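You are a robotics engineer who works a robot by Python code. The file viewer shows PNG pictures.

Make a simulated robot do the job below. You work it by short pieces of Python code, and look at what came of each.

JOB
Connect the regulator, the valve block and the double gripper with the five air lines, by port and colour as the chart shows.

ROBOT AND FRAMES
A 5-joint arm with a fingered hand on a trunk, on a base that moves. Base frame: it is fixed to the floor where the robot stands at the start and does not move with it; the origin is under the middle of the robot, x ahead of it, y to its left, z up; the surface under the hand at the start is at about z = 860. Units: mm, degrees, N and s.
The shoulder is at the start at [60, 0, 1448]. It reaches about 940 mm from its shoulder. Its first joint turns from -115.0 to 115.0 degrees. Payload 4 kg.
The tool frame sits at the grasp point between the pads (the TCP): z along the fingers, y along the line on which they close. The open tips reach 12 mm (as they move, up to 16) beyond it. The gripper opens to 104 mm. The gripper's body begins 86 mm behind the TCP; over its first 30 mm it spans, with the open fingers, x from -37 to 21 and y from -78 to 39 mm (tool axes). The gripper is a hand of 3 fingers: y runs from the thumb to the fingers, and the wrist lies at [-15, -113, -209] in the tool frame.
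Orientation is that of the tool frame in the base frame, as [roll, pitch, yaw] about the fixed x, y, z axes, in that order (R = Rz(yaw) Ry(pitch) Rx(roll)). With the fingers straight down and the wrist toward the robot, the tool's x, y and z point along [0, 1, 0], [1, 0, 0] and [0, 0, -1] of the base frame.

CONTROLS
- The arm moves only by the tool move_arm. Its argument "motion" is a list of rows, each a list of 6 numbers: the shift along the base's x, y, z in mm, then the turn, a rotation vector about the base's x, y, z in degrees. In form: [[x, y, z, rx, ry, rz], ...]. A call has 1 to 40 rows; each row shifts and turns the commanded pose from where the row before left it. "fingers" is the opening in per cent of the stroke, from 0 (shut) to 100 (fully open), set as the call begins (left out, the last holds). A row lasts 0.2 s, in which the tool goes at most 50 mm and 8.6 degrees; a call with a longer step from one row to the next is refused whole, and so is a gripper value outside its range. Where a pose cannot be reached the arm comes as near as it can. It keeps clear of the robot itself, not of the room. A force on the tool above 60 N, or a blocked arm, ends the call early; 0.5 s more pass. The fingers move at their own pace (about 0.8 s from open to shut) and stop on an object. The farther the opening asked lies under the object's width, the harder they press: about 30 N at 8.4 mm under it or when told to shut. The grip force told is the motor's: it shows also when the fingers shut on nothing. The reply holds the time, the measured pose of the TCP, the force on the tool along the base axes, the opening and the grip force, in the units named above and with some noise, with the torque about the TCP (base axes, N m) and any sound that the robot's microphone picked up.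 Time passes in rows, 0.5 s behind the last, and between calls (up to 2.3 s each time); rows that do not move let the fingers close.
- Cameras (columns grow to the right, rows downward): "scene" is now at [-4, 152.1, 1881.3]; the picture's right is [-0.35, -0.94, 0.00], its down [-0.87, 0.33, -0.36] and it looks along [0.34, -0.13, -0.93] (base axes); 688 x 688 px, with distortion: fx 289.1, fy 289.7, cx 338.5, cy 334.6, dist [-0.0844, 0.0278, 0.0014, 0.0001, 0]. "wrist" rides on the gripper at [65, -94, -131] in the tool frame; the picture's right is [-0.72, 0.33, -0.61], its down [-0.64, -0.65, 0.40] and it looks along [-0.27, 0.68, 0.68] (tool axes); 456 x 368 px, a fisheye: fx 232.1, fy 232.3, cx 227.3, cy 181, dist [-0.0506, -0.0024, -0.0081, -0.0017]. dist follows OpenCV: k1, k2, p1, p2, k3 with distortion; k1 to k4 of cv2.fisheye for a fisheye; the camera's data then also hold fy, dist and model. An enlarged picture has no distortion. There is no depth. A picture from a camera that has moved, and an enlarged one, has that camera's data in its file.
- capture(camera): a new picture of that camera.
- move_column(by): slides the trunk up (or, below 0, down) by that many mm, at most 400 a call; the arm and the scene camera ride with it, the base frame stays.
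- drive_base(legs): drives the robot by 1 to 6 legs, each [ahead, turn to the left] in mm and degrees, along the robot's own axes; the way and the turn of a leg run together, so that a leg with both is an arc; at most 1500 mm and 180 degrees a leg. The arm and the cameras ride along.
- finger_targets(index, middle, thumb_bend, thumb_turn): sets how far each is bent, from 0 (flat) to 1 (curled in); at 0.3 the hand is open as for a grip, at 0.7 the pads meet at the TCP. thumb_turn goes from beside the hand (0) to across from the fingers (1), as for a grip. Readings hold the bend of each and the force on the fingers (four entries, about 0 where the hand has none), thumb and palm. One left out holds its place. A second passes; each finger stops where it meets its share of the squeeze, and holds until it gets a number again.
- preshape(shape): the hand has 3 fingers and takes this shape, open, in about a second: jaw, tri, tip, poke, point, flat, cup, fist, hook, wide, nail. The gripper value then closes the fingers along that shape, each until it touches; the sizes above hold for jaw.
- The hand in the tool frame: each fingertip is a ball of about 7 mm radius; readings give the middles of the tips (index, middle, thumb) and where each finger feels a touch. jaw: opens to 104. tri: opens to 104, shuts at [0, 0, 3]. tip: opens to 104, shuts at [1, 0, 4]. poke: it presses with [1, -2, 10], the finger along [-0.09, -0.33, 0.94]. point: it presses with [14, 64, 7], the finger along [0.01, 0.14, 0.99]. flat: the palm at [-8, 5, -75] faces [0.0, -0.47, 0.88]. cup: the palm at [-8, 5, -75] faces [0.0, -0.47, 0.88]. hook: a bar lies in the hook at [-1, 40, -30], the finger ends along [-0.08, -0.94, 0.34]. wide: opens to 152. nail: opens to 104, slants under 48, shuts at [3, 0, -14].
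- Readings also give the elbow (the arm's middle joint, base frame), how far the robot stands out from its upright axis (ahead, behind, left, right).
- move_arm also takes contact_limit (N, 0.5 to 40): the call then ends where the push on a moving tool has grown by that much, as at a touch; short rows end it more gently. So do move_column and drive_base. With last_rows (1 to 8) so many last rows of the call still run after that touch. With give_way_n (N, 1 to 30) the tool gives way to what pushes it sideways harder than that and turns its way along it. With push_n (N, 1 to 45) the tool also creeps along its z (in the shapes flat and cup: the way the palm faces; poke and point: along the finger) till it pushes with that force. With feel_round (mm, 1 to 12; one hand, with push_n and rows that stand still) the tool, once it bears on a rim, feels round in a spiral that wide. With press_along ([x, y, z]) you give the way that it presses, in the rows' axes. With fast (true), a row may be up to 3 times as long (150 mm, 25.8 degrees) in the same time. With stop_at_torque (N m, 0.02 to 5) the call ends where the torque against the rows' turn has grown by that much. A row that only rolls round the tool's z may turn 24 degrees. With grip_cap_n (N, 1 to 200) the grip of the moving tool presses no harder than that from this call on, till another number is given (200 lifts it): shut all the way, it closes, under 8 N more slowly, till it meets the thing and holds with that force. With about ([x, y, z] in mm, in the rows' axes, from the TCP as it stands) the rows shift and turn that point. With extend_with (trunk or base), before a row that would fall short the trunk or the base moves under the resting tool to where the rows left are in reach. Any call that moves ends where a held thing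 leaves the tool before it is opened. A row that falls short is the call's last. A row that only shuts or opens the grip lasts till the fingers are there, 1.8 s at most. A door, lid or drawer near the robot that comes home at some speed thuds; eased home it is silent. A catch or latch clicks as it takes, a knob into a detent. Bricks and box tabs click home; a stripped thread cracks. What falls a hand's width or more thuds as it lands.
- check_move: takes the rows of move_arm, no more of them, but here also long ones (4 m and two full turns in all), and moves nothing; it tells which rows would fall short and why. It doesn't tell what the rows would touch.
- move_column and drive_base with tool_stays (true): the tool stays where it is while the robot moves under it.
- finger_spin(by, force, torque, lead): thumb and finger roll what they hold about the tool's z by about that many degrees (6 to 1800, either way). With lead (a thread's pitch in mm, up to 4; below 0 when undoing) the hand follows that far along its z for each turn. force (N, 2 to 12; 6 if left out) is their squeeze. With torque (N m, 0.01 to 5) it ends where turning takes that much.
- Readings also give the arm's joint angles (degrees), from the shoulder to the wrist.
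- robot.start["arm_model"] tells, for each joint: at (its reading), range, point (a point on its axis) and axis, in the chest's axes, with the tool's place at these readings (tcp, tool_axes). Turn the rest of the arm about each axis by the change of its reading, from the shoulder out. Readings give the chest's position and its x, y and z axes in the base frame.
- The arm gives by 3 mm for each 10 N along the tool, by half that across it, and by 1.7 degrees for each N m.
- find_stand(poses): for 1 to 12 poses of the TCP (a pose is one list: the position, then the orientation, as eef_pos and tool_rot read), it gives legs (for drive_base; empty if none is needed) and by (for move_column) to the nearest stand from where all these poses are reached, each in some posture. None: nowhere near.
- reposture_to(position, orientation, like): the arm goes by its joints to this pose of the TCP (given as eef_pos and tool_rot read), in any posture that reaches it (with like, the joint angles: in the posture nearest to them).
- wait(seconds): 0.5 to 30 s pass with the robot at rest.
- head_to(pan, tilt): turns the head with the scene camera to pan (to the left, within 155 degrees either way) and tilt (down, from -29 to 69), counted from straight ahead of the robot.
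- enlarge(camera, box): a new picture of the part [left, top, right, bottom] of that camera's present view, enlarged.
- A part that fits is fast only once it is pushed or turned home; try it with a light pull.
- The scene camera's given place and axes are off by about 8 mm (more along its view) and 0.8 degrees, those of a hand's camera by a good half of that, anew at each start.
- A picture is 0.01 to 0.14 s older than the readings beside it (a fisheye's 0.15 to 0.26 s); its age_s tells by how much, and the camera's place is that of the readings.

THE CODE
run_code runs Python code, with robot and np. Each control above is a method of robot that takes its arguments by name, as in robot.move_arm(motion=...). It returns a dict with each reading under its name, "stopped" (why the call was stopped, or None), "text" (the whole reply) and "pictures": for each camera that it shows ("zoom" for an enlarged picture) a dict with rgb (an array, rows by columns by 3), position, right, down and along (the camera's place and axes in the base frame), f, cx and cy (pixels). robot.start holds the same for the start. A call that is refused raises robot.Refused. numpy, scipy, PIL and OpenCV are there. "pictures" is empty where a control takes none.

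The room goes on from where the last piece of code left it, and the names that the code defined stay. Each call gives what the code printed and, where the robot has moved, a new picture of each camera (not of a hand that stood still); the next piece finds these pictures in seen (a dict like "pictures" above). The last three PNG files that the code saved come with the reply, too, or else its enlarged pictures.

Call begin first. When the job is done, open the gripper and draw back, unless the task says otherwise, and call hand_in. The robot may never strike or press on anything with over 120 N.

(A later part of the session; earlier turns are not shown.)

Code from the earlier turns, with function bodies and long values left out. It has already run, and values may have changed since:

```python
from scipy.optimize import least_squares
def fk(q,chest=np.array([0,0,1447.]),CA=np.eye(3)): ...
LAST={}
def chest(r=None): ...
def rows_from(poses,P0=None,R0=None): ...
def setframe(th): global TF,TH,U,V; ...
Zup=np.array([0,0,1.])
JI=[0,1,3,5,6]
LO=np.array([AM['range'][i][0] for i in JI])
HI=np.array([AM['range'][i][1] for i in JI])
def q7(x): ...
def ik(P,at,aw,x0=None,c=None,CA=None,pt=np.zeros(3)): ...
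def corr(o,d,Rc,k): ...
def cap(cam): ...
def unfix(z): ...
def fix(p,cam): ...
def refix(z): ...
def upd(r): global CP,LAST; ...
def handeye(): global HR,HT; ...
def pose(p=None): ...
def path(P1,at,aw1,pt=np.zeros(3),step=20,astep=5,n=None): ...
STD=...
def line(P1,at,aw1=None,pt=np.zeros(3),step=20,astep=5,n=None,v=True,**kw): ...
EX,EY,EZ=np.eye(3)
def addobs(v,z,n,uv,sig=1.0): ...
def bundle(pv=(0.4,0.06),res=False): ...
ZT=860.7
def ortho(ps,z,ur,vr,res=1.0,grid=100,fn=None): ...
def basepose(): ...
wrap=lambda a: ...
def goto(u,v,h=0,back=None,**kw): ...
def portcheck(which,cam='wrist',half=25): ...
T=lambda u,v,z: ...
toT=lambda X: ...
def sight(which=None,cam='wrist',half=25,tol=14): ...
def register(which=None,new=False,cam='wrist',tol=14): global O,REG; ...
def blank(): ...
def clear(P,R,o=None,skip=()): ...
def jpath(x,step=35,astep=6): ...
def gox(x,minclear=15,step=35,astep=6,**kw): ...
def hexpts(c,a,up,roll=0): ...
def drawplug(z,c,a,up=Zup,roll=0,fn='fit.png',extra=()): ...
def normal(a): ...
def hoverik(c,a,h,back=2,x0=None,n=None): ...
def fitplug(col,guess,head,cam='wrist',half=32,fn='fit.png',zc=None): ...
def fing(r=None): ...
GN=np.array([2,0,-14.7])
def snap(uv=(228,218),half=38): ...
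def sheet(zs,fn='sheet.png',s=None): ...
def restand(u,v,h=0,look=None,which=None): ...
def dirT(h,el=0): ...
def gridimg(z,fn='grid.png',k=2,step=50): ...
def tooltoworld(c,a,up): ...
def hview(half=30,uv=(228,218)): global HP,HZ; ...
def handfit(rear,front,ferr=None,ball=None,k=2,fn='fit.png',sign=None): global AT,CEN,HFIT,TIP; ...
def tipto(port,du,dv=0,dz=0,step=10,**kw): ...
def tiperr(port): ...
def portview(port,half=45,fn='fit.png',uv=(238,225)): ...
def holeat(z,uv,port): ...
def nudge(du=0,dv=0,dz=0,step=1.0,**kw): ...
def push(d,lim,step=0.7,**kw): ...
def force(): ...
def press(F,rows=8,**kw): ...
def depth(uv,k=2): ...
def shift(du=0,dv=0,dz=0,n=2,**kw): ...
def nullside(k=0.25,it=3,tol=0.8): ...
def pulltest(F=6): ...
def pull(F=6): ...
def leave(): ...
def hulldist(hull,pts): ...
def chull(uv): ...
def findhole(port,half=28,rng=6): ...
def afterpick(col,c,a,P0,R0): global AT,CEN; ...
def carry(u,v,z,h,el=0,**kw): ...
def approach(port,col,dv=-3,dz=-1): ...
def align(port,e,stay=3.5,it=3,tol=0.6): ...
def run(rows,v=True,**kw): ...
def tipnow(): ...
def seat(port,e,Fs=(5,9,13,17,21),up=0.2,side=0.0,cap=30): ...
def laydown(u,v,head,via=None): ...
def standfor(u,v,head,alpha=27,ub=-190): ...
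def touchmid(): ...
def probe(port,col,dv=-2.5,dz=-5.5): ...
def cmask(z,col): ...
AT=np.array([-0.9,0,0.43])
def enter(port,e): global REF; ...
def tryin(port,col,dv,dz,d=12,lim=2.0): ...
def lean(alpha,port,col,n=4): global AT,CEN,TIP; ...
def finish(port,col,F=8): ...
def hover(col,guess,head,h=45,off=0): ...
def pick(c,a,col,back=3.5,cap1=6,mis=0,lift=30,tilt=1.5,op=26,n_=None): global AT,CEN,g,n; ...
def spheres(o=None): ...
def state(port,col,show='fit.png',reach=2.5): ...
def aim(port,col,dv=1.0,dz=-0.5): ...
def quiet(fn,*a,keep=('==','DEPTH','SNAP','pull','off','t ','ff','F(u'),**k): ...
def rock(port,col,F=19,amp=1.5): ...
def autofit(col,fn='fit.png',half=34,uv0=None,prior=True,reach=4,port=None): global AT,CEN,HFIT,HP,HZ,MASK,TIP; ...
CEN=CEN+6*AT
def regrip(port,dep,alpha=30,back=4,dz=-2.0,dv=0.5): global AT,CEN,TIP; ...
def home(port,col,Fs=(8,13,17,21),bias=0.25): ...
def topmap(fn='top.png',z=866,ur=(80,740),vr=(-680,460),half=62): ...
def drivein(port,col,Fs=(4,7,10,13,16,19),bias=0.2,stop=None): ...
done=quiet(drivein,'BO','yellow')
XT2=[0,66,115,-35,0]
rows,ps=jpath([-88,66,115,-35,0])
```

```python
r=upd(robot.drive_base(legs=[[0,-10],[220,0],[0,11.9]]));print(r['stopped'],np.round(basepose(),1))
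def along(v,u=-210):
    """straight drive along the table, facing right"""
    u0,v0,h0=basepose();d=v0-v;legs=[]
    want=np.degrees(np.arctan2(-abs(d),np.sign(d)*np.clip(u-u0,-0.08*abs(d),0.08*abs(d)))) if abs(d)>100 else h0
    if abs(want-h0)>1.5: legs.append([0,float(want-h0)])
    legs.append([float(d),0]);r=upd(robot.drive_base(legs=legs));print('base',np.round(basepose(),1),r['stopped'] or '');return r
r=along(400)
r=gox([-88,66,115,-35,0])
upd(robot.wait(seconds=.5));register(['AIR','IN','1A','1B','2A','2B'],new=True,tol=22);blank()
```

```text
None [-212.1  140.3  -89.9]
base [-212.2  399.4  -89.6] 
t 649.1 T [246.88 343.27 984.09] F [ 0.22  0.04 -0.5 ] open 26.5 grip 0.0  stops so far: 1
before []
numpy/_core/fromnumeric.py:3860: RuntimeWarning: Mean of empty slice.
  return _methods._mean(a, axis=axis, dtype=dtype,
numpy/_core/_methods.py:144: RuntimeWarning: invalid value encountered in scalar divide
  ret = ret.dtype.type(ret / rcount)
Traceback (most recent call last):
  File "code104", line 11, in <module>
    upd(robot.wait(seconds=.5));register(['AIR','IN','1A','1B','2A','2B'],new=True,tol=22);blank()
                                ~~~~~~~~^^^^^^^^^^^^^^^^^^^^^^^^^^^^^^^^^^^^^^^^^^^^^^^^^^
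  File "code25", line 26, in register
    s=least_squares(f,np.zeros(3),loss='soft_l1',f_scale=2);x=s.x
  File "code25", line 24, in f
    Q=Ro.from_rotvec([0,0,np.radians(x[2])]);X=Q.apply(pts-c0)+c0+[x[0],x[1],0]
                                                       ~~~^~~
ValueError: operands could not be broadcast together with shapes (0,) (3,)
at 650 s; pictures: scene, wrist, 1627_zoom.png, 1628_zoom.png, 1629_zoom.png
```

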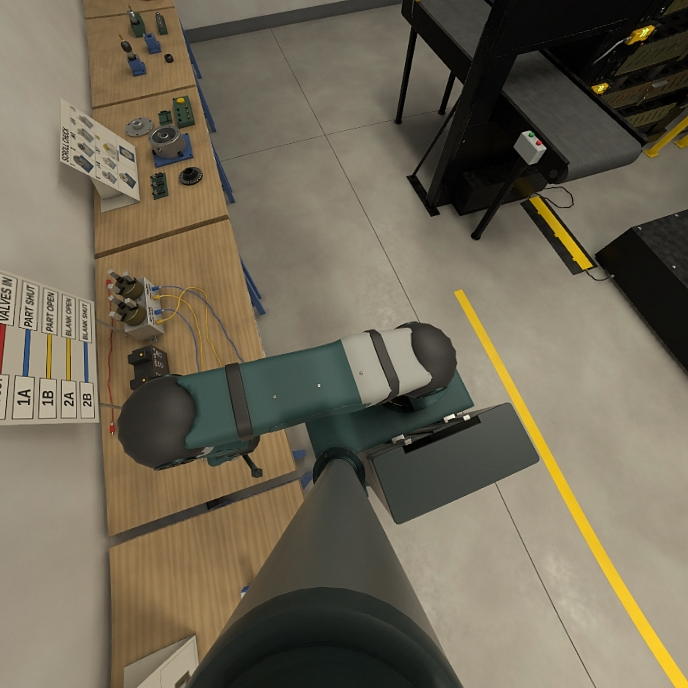

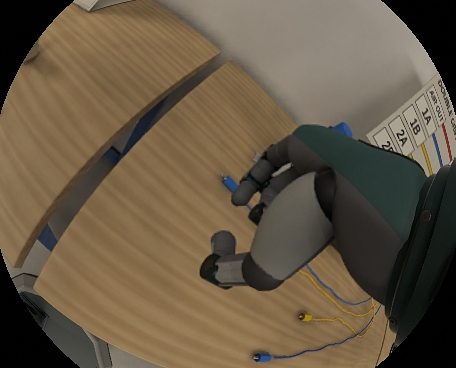

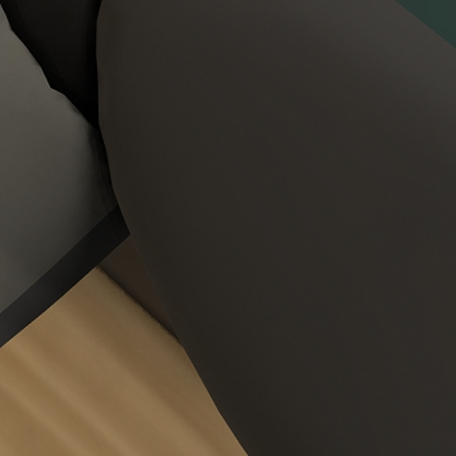

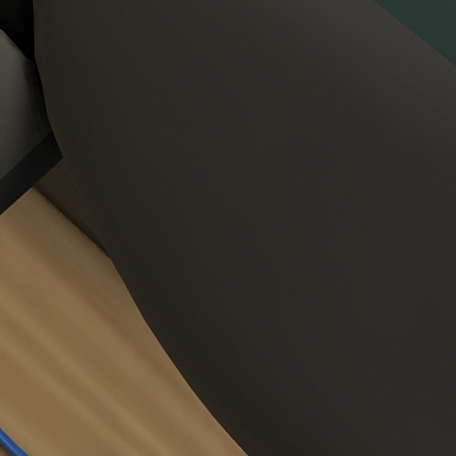

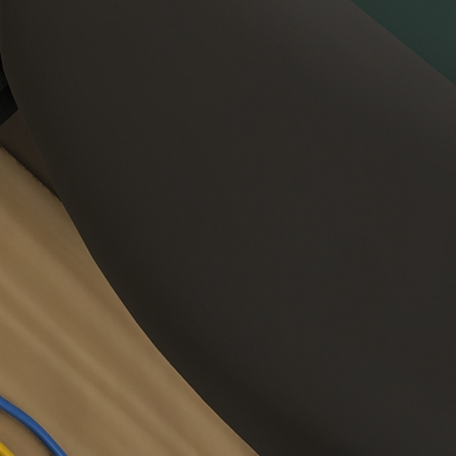

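```python
STD.add('stops so far')
r=gox([-55,66,105,-25,0],v=False)
upd(robot.wait(seconds=.5));register(['AIR','IN','1A','1B','2A','2B'],new=True,tol=22)
c,a=hover('blue',(390,300),84,h=60,off=15)
```

```text
before [('AIR', [0.7, -1.1]), ('IN', [0.2, -1.1]), ('1A', [-0.1, -1.1]), ('1B', [-0.6, -1.2]), ('2A', [-0.8, -1.1]), ('2B', [-1.1, -1.1])]
shift [-1.44 -0.09 -0.03] res [0.06 0.12 0.15 0.12 0.09 0.21]
blue u,v,head [389.36 300.8   81.55] rms 0.25
alpha 2.2 clear (34.3, 'reg', 5)
at 656 s; pictures: scene, wrist, fit.png
```

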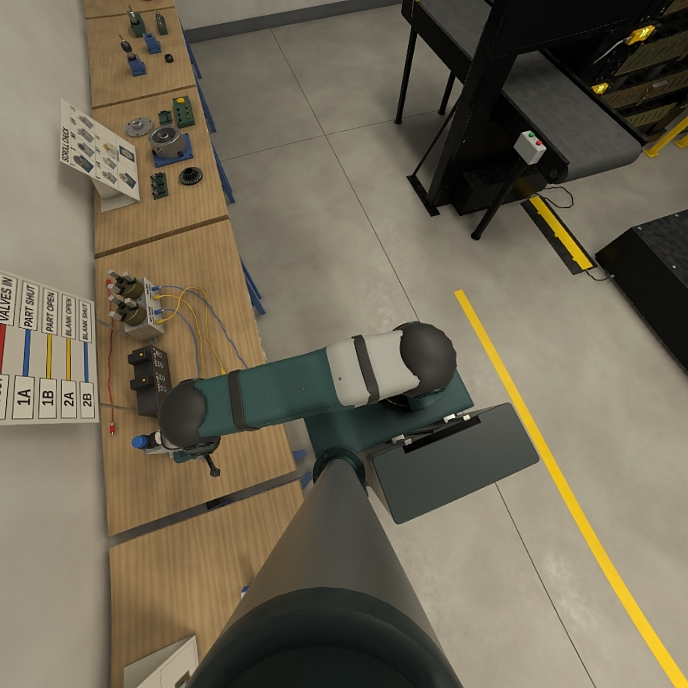

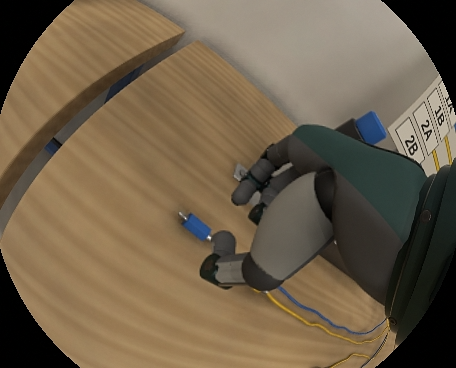

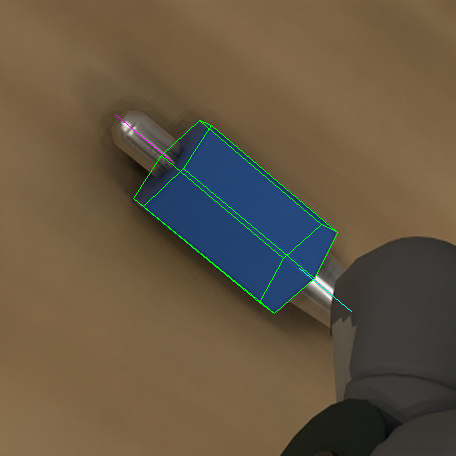

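```python
ok=pick(c,a,'blue',back=1,tilt=1)
if ok:
    P,R=pose();n=normal(dirT(84))
    line(T(380,290,ZT+75),EY,n,pt=GN,step=10,v=False)
    line(T(290,272,ZT+70),EY,normal(dirT(90)),pt=GN,step=10,v=False)
    laydown(283,278,90)
    c,a=fitplug('blue',(283,278),95)
```

```text
ff [1.1, 0.0, 0.0, 0.0, 1.3, 0.0] tips [[2.0, 21.3, -13.4], [-9.2, -4.3, -48.4], [2.0, -20.4, -15.4]] touch [[5.5, 17.5, -5.3], None, [-1.9, -23.2, -6.9]] bend [0.71, 0.93, 0.5, 1.0]
err [-1.71  1.5  -0.07] axis [ 1.   -0.    0.04]
   ff [8.2, 0.0, 0.0, 0.0, 7.3, 0.0] tips [[4.1, 12.0, -13.8], [-9.4, -3.2, -58.0], [3.2, -14.1, -14.8]] touch [[3.6, 9.5, -13.5], None, [2.7, -8.4, -14.5]] bend [0.74, 1.0, 0.5, 1.0]
   ff [5.0, 0.1, 0.1, 0.1, 4.6, 0.1] tips [[4.1, 12.0, -13.8], [-9.2, -2.0, -58.7], [3.2, -14.1, -14.8]] touch [[2.8, 6.7, -14.4], None, [2.7, -9.5, -12.6]] bend [0.74, 1.0, 0.5, 1.0]
fit c [  1.07  -0.43 -13.56] a [ 1.   -0.05 -0.  ] alpha -0.1 cost 3.8 209 world [0.1  0.99 0.04] pinch 10.3
   ff [4.4, 0.0, 0.0, 0.0, 4.3, 0.1] tips [[4.1, 12.0, -13.8], [-9.2, -2.0, -58.7], [3.2, -14.1, -14.8]] touch [[3.3, 6.9, -15.0], None, [3.3, -9.1, -13.7]] bend [0.74, 1.0, 0.5, 1.0]
blue u,v,head [283.31 277.49  94.64] rms 0.22
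at 677 s; pictures: scene, wrist, fit2.png, fit.png
```

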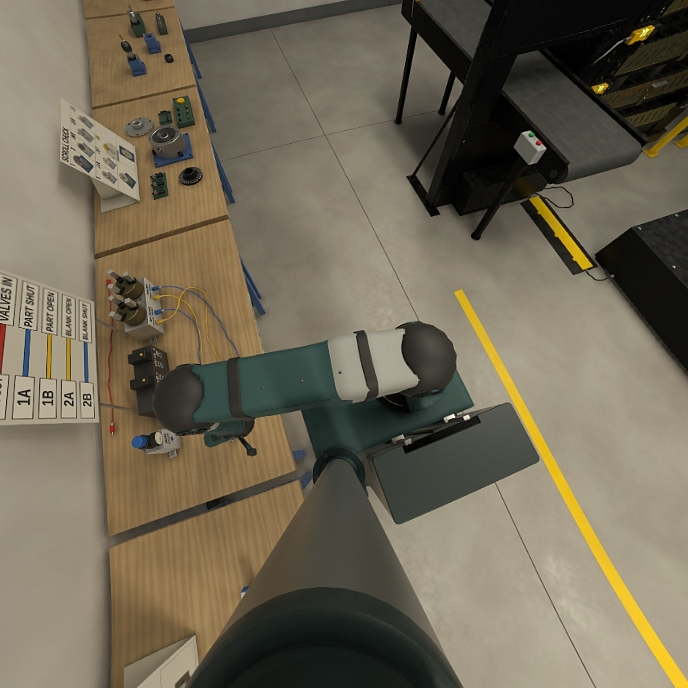

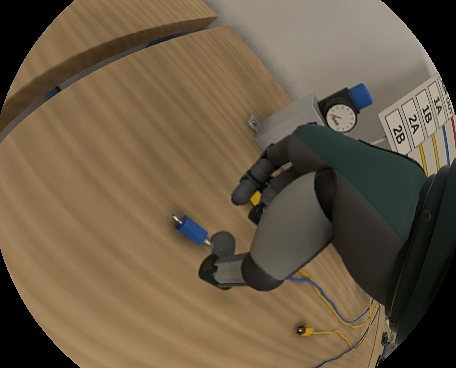

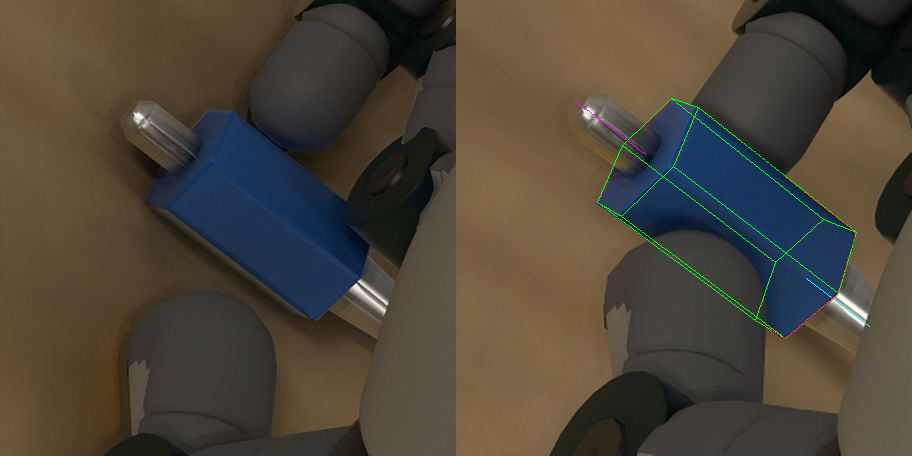

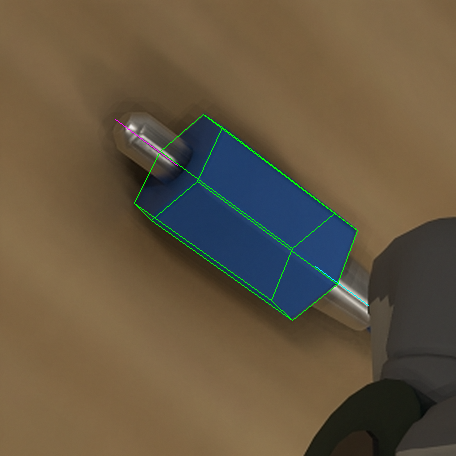

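```python
ok=pick(c,a,'blue',back=1,tilt=1,mis=-4)
if ok:
    line(T(232,262,ZT+45),EY,normal(dirT(98)),pt=GN,step=10,v=False)
    laydown(228,265,98)
    c,a=fitplug('blue',(228,265),102)
def revplan(c,a,vb,dzc,ub=None):
    c0,CA=chest();t=toT(c0);cc=T(t[0] if ub is None else ub,vb,t[2]+dzc)
    x,e=ik(c,EY,-normal(a),x0=[-70,85,50,85,-140],c=cc,CA=CA,pt=GN);P,R=fk(q7(x),cc,CA)
    print(vb,dzc,'x',x,round(e,1),'a in tool',R.T@a,'clear',clear(P,R,28,skip=('table',)));return x
for vb in (440,480,520):
    for dzc in (0,-100,-180): revplan(c,a,vb,dzc)
```

```text
ff [3.4, 0.0, 0.0, 0.0, 0.2, 0.0] tips [[2.0, 19.8, -13.8], [-9.8, -4.1, -47.9], [1.6, -20.4, -15.3]] touch [[6.0, 16.1, -6.6], None, None] bend [0.71, 0.93, 0.5, 1.0]
err [ 1.28 -2.24  0.03] axis [ 0.99 -0.07 -0.13]
   ff [8.0, 0.0, 0.0, 0.1, 6.7, 0.1] tips [[2.7, 10.9, -14.0], [-9.6, -3.4, -57.7], [3.7, -14.4, -15.4]] touch [[4.2, 7.3, -12.0], None, [2.9, -9.5, -12.9]] bend [0.74, 1.0, 0.5, 1.0]
   ff [5.5, 0.1, 0.0, 0.0, 5.4, 0.0] tips [[4.2, 11.1, -12.8], [-9.6, -3.4, -57.7], [3.7, -14.4, -15.4]] touch [[3.0, 6.4, -12.8], None, [2.6, -8.6, -12.7]] bend [0.74, 1.0, 0.5, 1.0]
fit c [  4.93  -0.97 -12.92] a [ 0.98 -0.07 -0.18] alpha -10.1 cost 6.2 185 world [-0.08  1.    0.05] pinch 14.3
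   ff [6.7, 0.0, 0.0, 0.1, 6.0, 0.0] tips [[3.9, 11.1, -13.9], [-9.7, -2.8, -58.6], [3.7, -14.4, -15.4]] touch [[4.3, 7.7, -13.3], None, [4.2, -9.5, -13.1]] bend [0.74, 1.0, 0.5, 1.0]
blue u,v,head [227.55 268.24 101.5 ] rms 0.27
440 0 x [ -82.75  107.01   34.11   76.17 -171.5 ] 94.8 a in tool [-0.9   0.42 -0.08] clear (81.2, 'knob', 17)
440 -100 x [ -82.75   85.42   61.68   70.18 -171.5 ] 94.8 a in tool [-0.9   0.42 -0.08] clear (81.2, 'knob', 17)
440 -180 x [ -82.75   72.77   73.08   71.45 -171.5 ] 94.9 a in tool [-0.9   0.42 -0.08] clear (81.2, 'knob', 17)
480 0 x [ -78.39  111.73   23.87   81.68 -171.5 ] 110.4 a in tool [-0.87  0.49 -0.08] clear (75.5, 'knob', 17)
480 -100 x [ -78.39   87.03   57.69   72.57 -171.5 ] 110.4 a in tool [-0.87  0.49 -0.08] clear (75.5, 'knob', 17)
480 -180 x [ -78.39   74.17   69.65   73.46 -171.5 ] 110.4 a in tool [-0.87  0.49 -0.08] clear (75.5, 'knob', 17)
520 0 x [ -74.16  117.02   12.31   86.73 -171.5 ] 125.4 a in tool [-0.83  0.55 -0.08] clear (77.1, 'knob', 17)
520 -100 x [ -74.12   89.42   51.94   75.92 -171.5 ] 125.2 a in tool [-0.83  0.56 -0.07] clear (69.6, 'knob', 17)
520 -180 x [ -74.11   76.17   64.91   76.2  -171.5 ] 125.2 a in tool [-0.83  0.56 -0.07] clear (69.6, 'knob', 17)
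at 696 s; pictures: scene, wrist, fit2.png, fit.png
```

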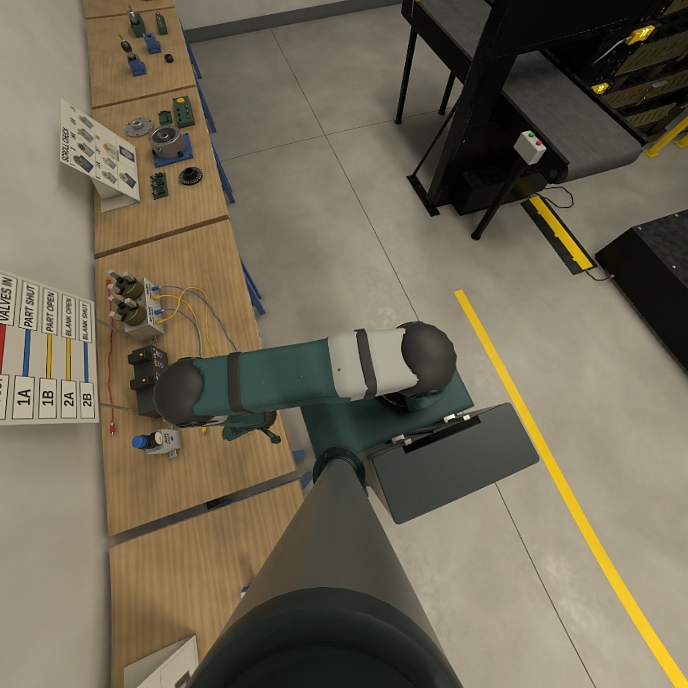

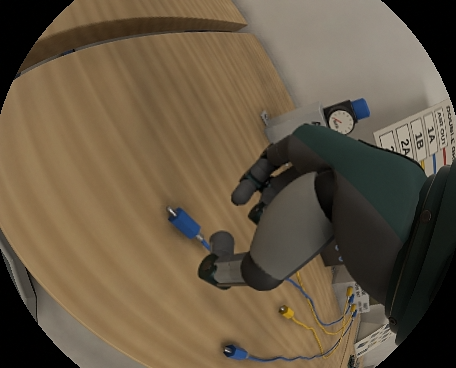

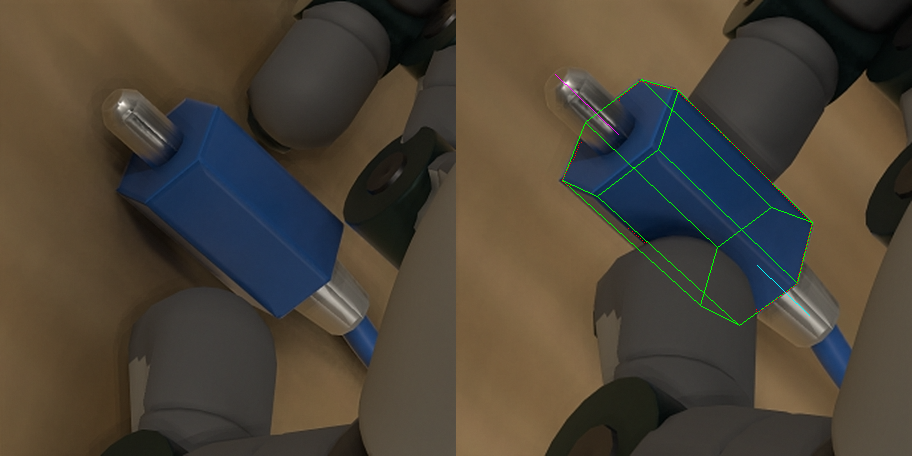

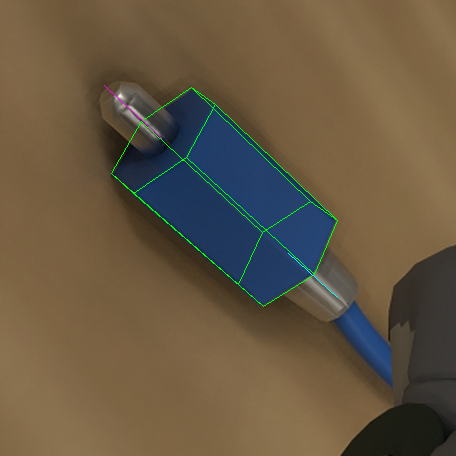

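```python
import inspect
g=globals()
print(basepose(), LAST['joint angles'], toT(pose()[0]))
topmap()
from PIL import Image
Image.fromarray(cap('scene')['rgb']).save('scene.png');Image.fromarray(cap('wrist')['rgb']).save('wrist.png')
```

```text
(np.float64(-211.09602444017855), np.float64(400.4792915255352), np.float64(-89.5901596019237)) [-79.2, 81.1, 0.0, 107.1, 0.0, -47.6, -23.2] [230.52 259.66 900.51]
at 696 s; pictures: top.png, scene.png, wrist.png
```

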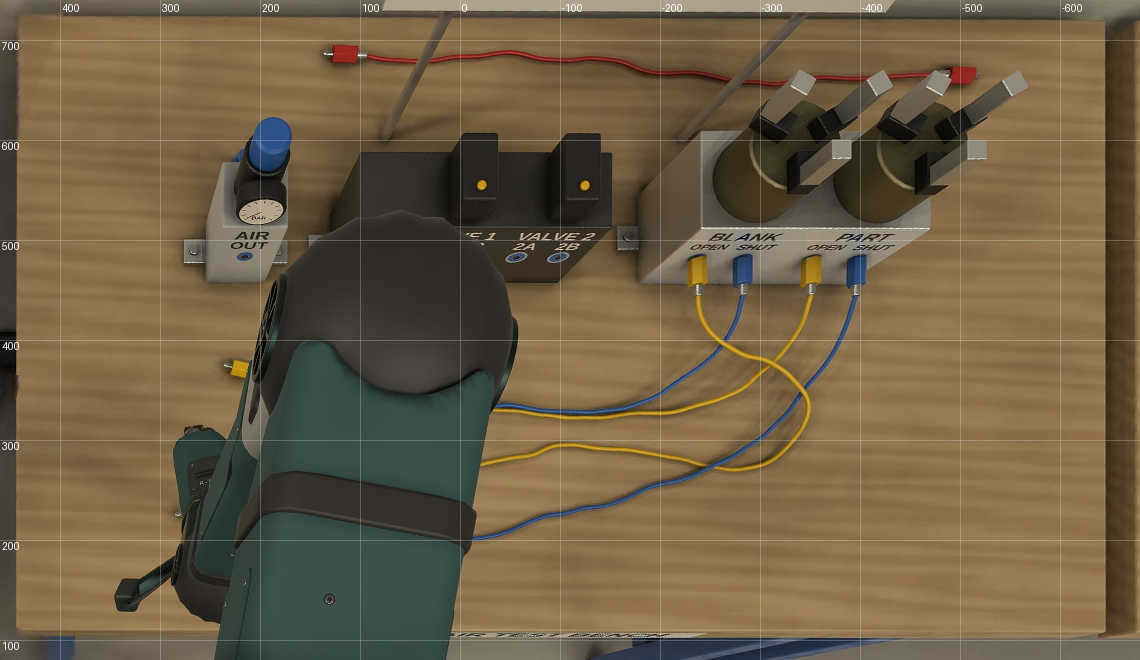

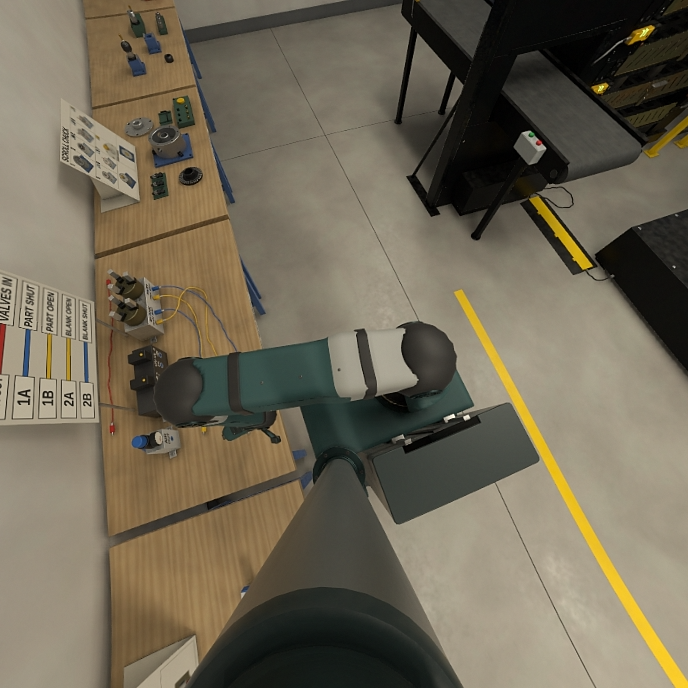

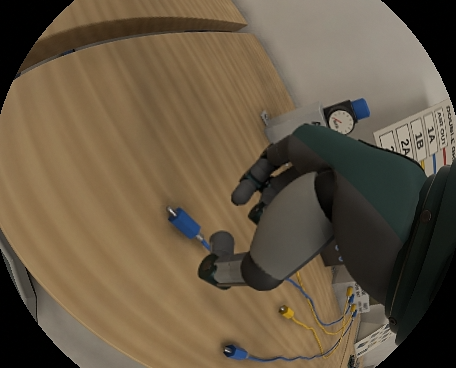

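```python
c,a=hover('blue',(227.6,268.2),101.5,45)
print(pick(c,a,'blue',back=3.0,tilt=1))
print(LAST['joint angles'])
```

```text
blue u,v,head [225.74 270.03 101.3 ] rms 0.34
alpha -16.7 clear (178.0, 'knob', 5)
   ff [2.1, 0.0, 0.0, 0.0, 0.5, 0.0] tips [[2.4, 21.1, -14.5], [-9.1, -3.4, -47.0], [1.8, -21.1, -15.0]] touch [[5.8, 16.5, -7.0], None, [8.5, -19.0, -8.8]] bend [0.71, 0.93, 0.5, 1.0]
err [-2.02  1.13  1.37] axis [ 0.95  0.   -0.3 ]
   ff [6.9, 0.1, 0.1, 0.0, 5.8, 0.0] tips [[3.2, 11.3, -14.4], [-7.7, -2.6, -58.1], [1.7, -14.3, -15.3]] touch [[4.7, 7.0, -12.1], None, [2.5, -9.0, -13.8]] bend [0.74, 1.0, 0.5, 1.0]
   ff [3.4, 0.0, 0.0, 0.0, 3.1, 0.0] tips [[4.3, 12.0, -13.7], [-8.6, -3.7, -55.2], [2.5, -15.1, -15.0]] touch [[4.1, 7.3, -13.0], None, [2.8, -8.6, -12.9]] bend [0.74, 0.98, 0.5, 1.0]
fit c [  2.76  -0.78 -12.8 ] a [ 0.94 -0.03 -0.34] alpha -20.0 cost 6.2 187 world [-0.23  0.97  0.04] pinch 11.7
True
[-79.6, 84.6, 0.0, 105.2, 0.0, -50.9, -27.3]
at 706 s; pictures: scene, wrist, fit.png, fit2.png
```

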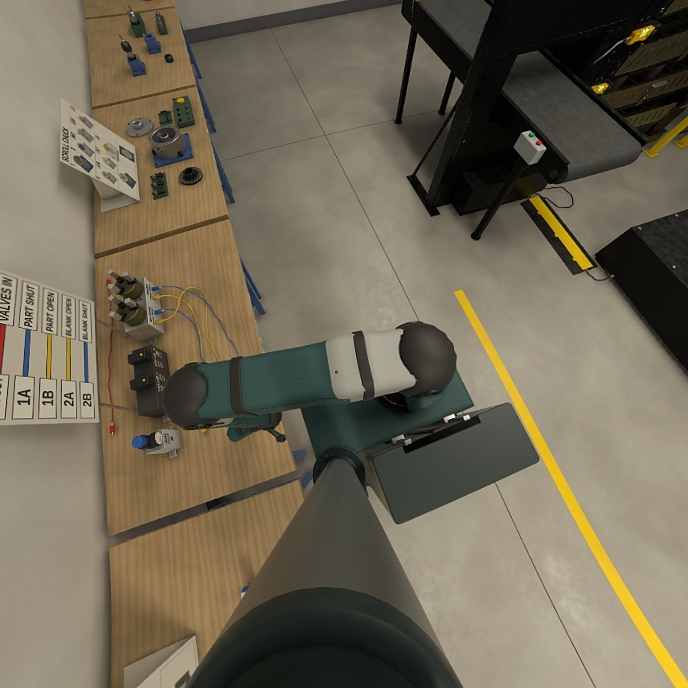

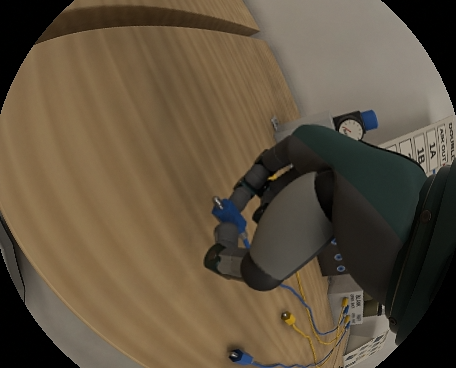

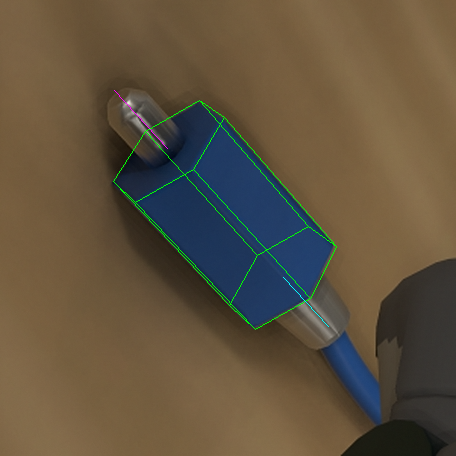

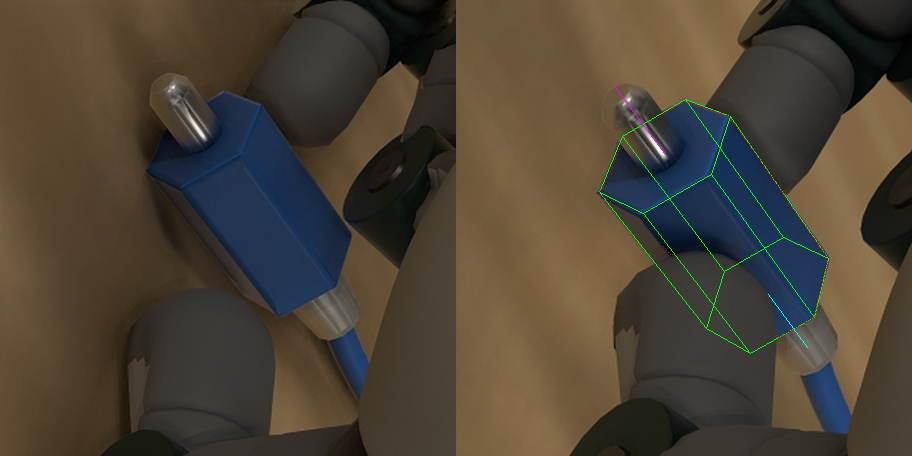

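```python
carry(200,225,ZT+110,100)
carry(130,190,ZT+170,90)
along(280);fing()
carry(120,150,ZT+170,80)
along(170);fing()
print(toT(pose()[0]),LAST['joint angles'])
topmap()
```

```text
t 709.7 T [ 145.45  190.05 1009.38] F [ 0.19 -0.05 -0.1 ] open 11.9 grip 3.9  out of reach, approached as far as the arm can: row 8 (row 8: the arm would meet the robot's body; short by 8.0 mm and 1.0 degrees)
base [-209.7  277.7  -89.6] 
   ff [2.9, 0.0, 0.1, 0.1, 3.0, 0.0] tips [[4.3, 12.0, -13.7], [-8.6, -3.7, -55.2], [3.0, -15.4, -14.8]] touch [[4.1, 7.1, -13.5], None, [4.0, -9.0, -13.1]] bend [0.74, 0.98, 0.5, 1.0]
Traceback (most recent call last):
  File "code114", line 5, in <module>
    carry(120,150,ZT+170,80)
    ~~~~~^^^^^^^^^^^^^^^^^^^
  File "code69", line 3, in carry
    r=line(T(u,v,z),AT,dirT(h,el),pt=CEN,step=12,astep=4,v=False,**kw)
  File "code17", line 50, in line
    rows,xs=path(np.array(P1,float),at,aw1,pt,step,astep,n);return run(rows,v=v,**kw)
            ~~~~^^^^^^^^^^^^^^^^^^^^^^^^^^^^^^^^^^^^^^^^^^^
  File "code17", line 33, in path
    if e>0.5: raise Exception(f'IK {i}/{n} err {e:.1f} {xi}')
              ^^^^^^^^^^^^^^^^^^^^^^^^^^^^^^^^^^^^^^^^^^^^^^^
Exception: IK 3/7 err 3.6 [ -69.76   90.    128.11 -114.5   -14.64]
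at 712 s; pictures: scene, wrist
```

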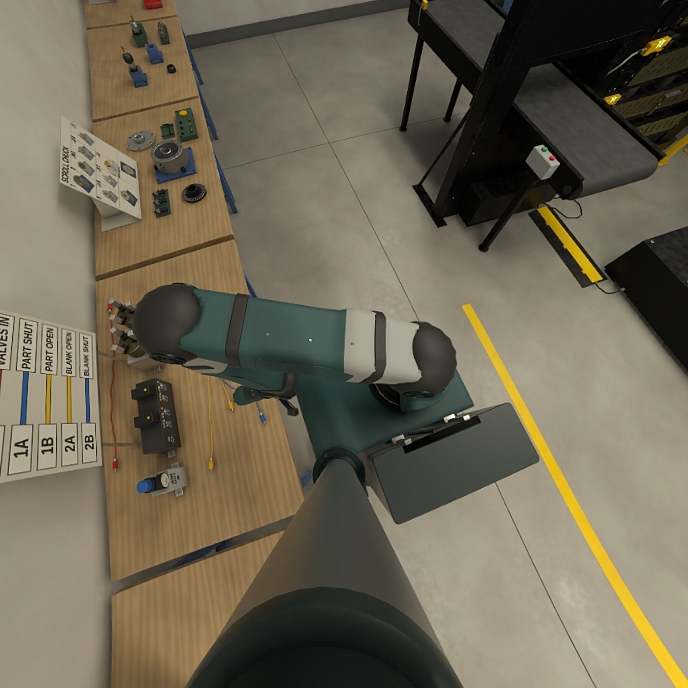

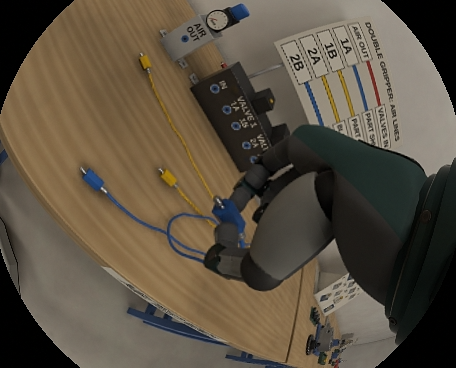

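```python
upd(robot.wait(seconds=.5))
register(['AIR','IN','1A','1B'],new=True,tol=22)
P,R=pose();print(toT(P+R@CEN),(R@AT)@TF,LAST['joint angles'])
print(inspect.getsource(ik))
carry(210,110,ZT+120,70)
carry(230,110,ZT+70,30)
print(LAST['joint angles']);fing()
topmap()
```

```text
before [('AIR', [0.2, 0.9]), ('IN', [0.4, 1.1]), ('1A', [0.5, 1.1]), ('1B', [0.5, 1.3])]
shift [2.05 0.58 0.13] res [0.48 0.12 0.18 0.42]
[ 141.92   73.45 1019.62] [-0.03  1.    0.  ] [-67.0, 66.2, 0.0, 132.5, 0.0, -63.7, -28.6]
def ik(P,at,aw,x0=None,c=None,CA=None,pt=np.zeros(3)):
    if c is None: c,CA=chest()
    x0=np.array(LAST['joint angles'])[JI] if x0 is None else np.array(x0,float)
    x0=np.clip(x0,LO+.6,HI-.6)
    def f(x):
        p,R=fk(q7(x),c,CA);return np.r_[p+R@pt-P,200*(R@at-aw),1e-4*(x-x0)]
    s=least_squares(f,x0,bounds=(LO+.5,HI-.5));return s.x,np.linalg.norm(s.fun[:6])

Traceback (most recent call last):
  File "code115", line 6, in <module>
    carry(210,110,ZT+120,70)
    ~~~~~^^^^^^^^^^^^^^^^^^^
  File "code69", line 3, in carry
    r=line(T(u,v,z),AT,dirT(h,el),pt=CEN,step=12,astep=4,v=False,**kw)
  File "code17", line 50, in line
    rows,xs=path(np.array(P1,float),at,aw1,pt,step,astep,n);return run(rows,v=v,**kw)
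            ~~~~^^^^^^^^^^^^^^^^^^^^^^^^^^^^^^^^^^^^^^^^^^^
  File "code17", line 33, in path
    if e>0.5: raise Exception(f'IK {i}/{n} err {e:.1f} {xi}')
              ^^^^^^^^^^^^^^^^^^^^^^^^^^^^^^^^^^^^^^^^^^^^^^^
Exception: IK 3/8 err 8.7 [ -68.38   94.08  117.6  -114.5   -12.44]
at 712 s; pictures: scene, wrist, 1762_zoom.png, 1763_zoom.png, 1764_zoom.png
```

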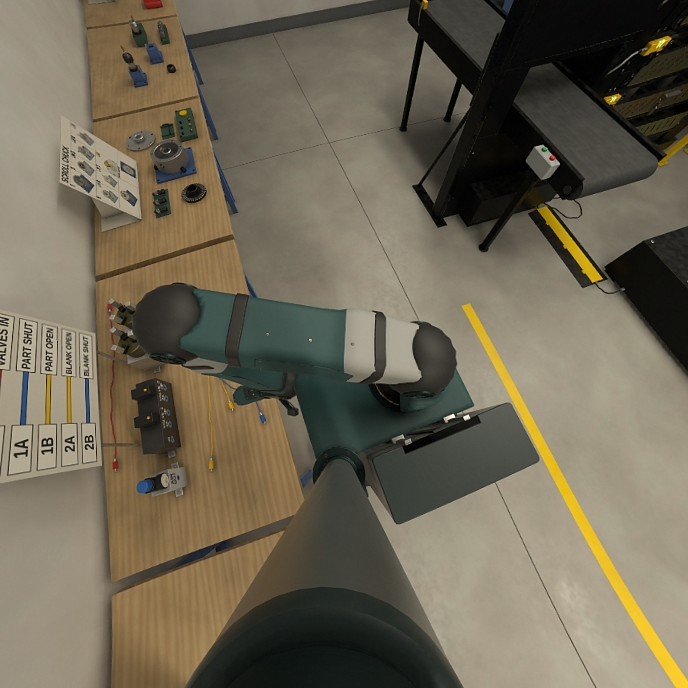

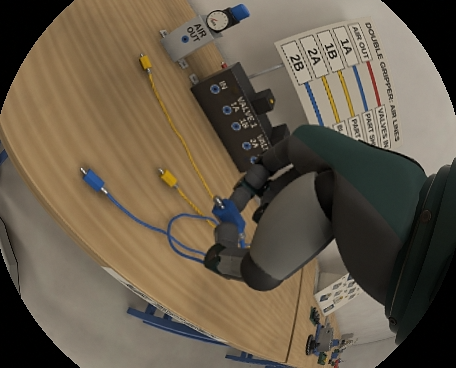

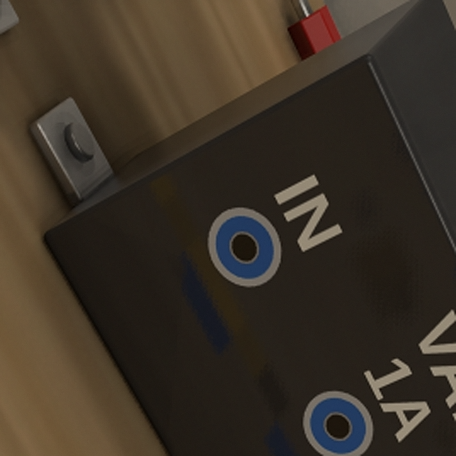

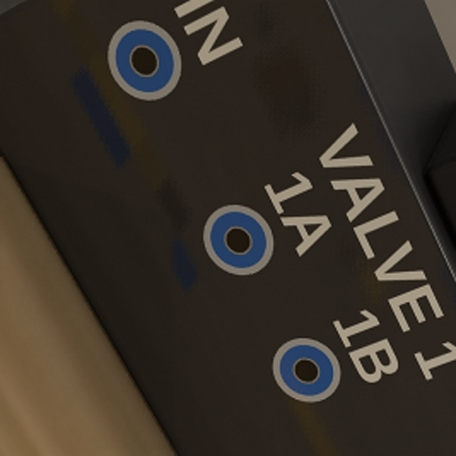

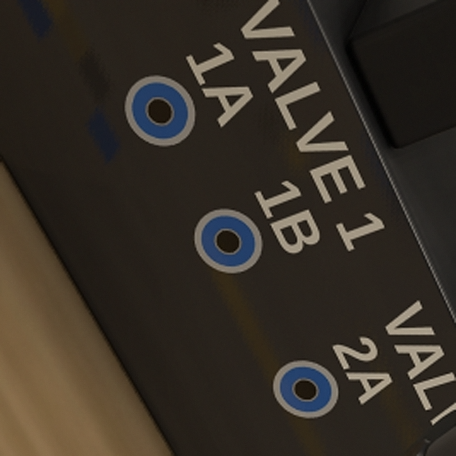

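```python
RAX=np.array([0,0.6019,0.7986])
def tiltof(R,x,CA):
    az=np.radians(-x[0]);d=CA@np.array([np.cos(az),np.sin(az),0]);r=R@RAX;return np.degrees(np.arctan2(r@d,-r[2]))
def ik2(Pc,head,tilt,x0=None,c=None,CA=None):
    if c is None: c,CA=chest()
    x0=np.array(LAST['joint angles'])[JI] if x0 is None else np.array(x0,float);x0=np.clip(x0,LO+.6,HI-.6)
    def f(x):
        p,R=fk(q7(x),c,CA);a=(R@AT)@TF
        return np.r_[p+R@CEN-Pc,3*wrap(np.degrees(np.arctan2(a[1],a[0]))-head),3*(tiltof(R,x,CA)-tilt)]
    s=least_squares(f,x0,bounds=(LO+.5,HI-.5));return s.x,np.linalg.norm(s.fun)
def plugnow():
    P,R=pose();a=(R@AT)@TF;x=np.array(LAST['joint angles'])[JI]
    return toT(P+R@CEN),np.degrees(np.arctan2(a[1],a[0])),np.degrees(np.arcsin(a[2])),tiltof(R,x,chest()[1])
def carry2(u,v,z,head,tilt,step=12,astep=4,minclear=8,go=True,**kw):
    t0,h0,e0,k0=plugnow();c,CA=chest();t1=np.array([u,v,z],float)
    n=int(max(1,np.ceil(max(np.linalg.norm(t1-t0)/step,abs(head-h0)/astep,abs(tilt-k0)/astep))))
    x,e=ik2(T(*t0),h0,k0);ps=[fk(q7(x),c,CA)]
    for i in range(1,n+1):
        s=i/n;x,e=ik2(T(*(t0+(t1-t0)*s)),h0+(head-h0)*s,k0+(tilt-k0)*s,x)
        if e>.5: raise Exception(f'IK2 {i}/{n} {e:.1f} {x}')
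        ps.append(fk(q7(x),c,CA))
    cl=min((clear(*p) for p in ps[1:]),key=lambda a:a[0]);P,R=ps[-1]
    print('x',x.round(1),'el',np.degrees(np.arcsin((R@AT)[2])).round(1),'clear',cl,'open',clear(P,R,27))
    if cl[0]<minclear: raise Exception(f'clearance {cl}')
    if go:
        r=run(rows_from(ps[1:],*ps[0]),v=False,**kw)
        if r['stopped'] and 'contact_limit' not in kw: raise Exception(r['stopped'])
        return r
print(plugnow())
carry2(200,100,ZT+130,70,5)
carry2(235,110,ZT+70,30,0)
fing();print(plugnow())
topmap()
```

```text
(array([ 141.92,   73.45, 1019.62]), np.float64(91.84160793628782), np.float64(0.027056435390894487), np.float64(45.03003508409408))
x [-71.7  65.3 102.1   7.6  -7.2] el 17.3 clear (115.2, 'table', 3) open (111.2, 'table', 3)
x [-72.3  77.1  87.   15.9  31.8] el 17.1 clear (52.6, 'table', 3) open (47.9, 'table', 3)
   ff [3.4, 0.1, 0.1, 0.0, 3.1, 0.1] tips [[2.6, 11.0, -13.9], [-8.6, -3.7, -55.2], [2.2, -14.1, -15.3]] touch [[1.9, 6.7, -12.3], None, [4.7, -9.2, -13.1]] bend [0.74, 0.98, 0.5, 1.0]
(array([235.36, 108.43, 929.63]), np.float64(30.06900717035314), np.float64(17.426950685211537), np.float64(0.4657925670744443))
at 718 s; pictures: scene, wrist, top.png
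```

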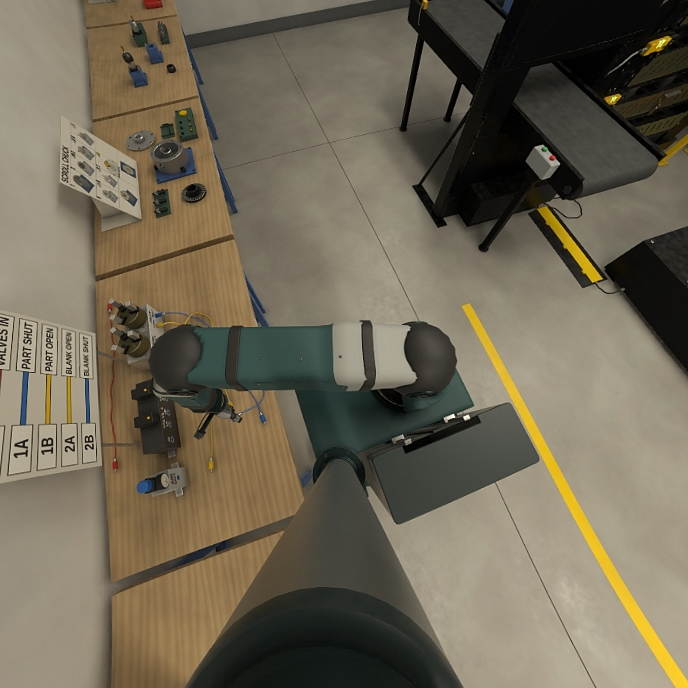

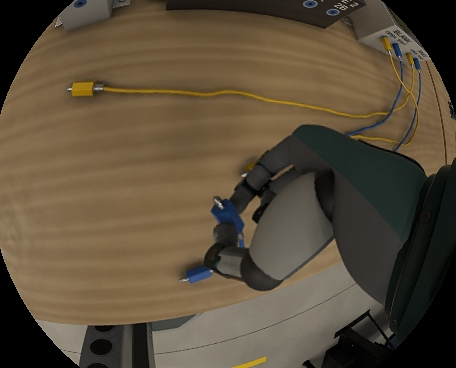

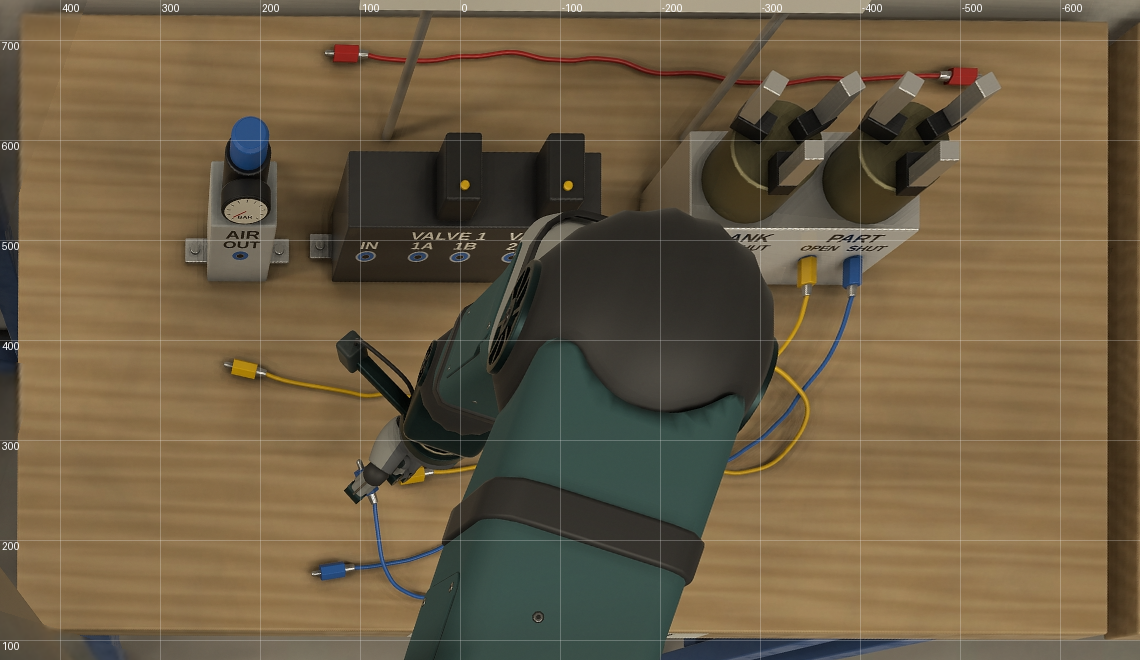

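```python
r=upd(robot.drive_base(legs=[[170,0]],tool_stays=True));print(r['stopped'],np.round(basepose(),1),plugnow())
r=upd(robot.move_column(by=-100,tool_stays=True));print(r['stopped'],plugnow(),LAST['joint angles']);fing()
carry2(290,80,ZT+60,-10,0)
carry2(365,-20,ZT+45,-40,-5)
fing();upd(robot.wait(seconds=.5));autofit('blue',fn='fit.png');print(plugnow())
topmap()
```

```text
None [-210.7  103.9  -89.7] (array([235.77, 104.2 , 931.9 ]), np.float64(30.037761216042245), np.float64(16.98925062494994), np.float64(-0.09964629791290464))
None (array([235.93, 104.34, 931.81]), np.float64(30.05428593704371), np.float64(16.985434887101974), np.float64(-0.10071812343950465)) [-93.1, 60.8, 0.0, 102.5, 0.0, 16.8, 52.7]
   ff [2.6, 0.1, 0.0, 0.1, 2.4, 0.1] tips [[2.9, 11.0, -12.8], [-7.9, -4.1, -53.7], [1.6, -15.2, -14.4]] touch [[2.6, 5.5, -9.5], None, [2.5, -9.2, -10.4]] bend [0.74, 0.97, 0.5, 1.0]
x [-90.6  64.3  94.9  20.9  90.3] el 17.1 clear (43.1, 'table', 3) open (37.9, 'table', 3)
x [-81.4  75.1  70.   39.9 111.8] el 12.9 clear (28.9, 'table', 3) open (24.0, 'table', 3)
   ff [3.0, 0.1, 0.0, 0.0, 3.1, 0.0] tips [[4.7, 10.6, -13.2], [-7.9, -4.1, -53.7], [1.6, -15.2, -14.4]] touch [[2.3, 6.3, -10.2], None, [2.6, -9.3, -12.2]] bend [0.74, 0.97, 0.5, 1.0]
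fit c [  3.77  -2.06 -11.15] a [ 0.9  -0.05 -0.43] alpha -25.6 cost 7.4 130 world [ 0.7  -0.65  0.31] pinch 12.6
(array([366.61, -17.84, 905.42]), np.float64(-42.934601126014826), np.float64(18.28804309090358), np.float64(-4.808486441416225))
at 730 s; pictures: scene, wrist, fit.png, top.png
```

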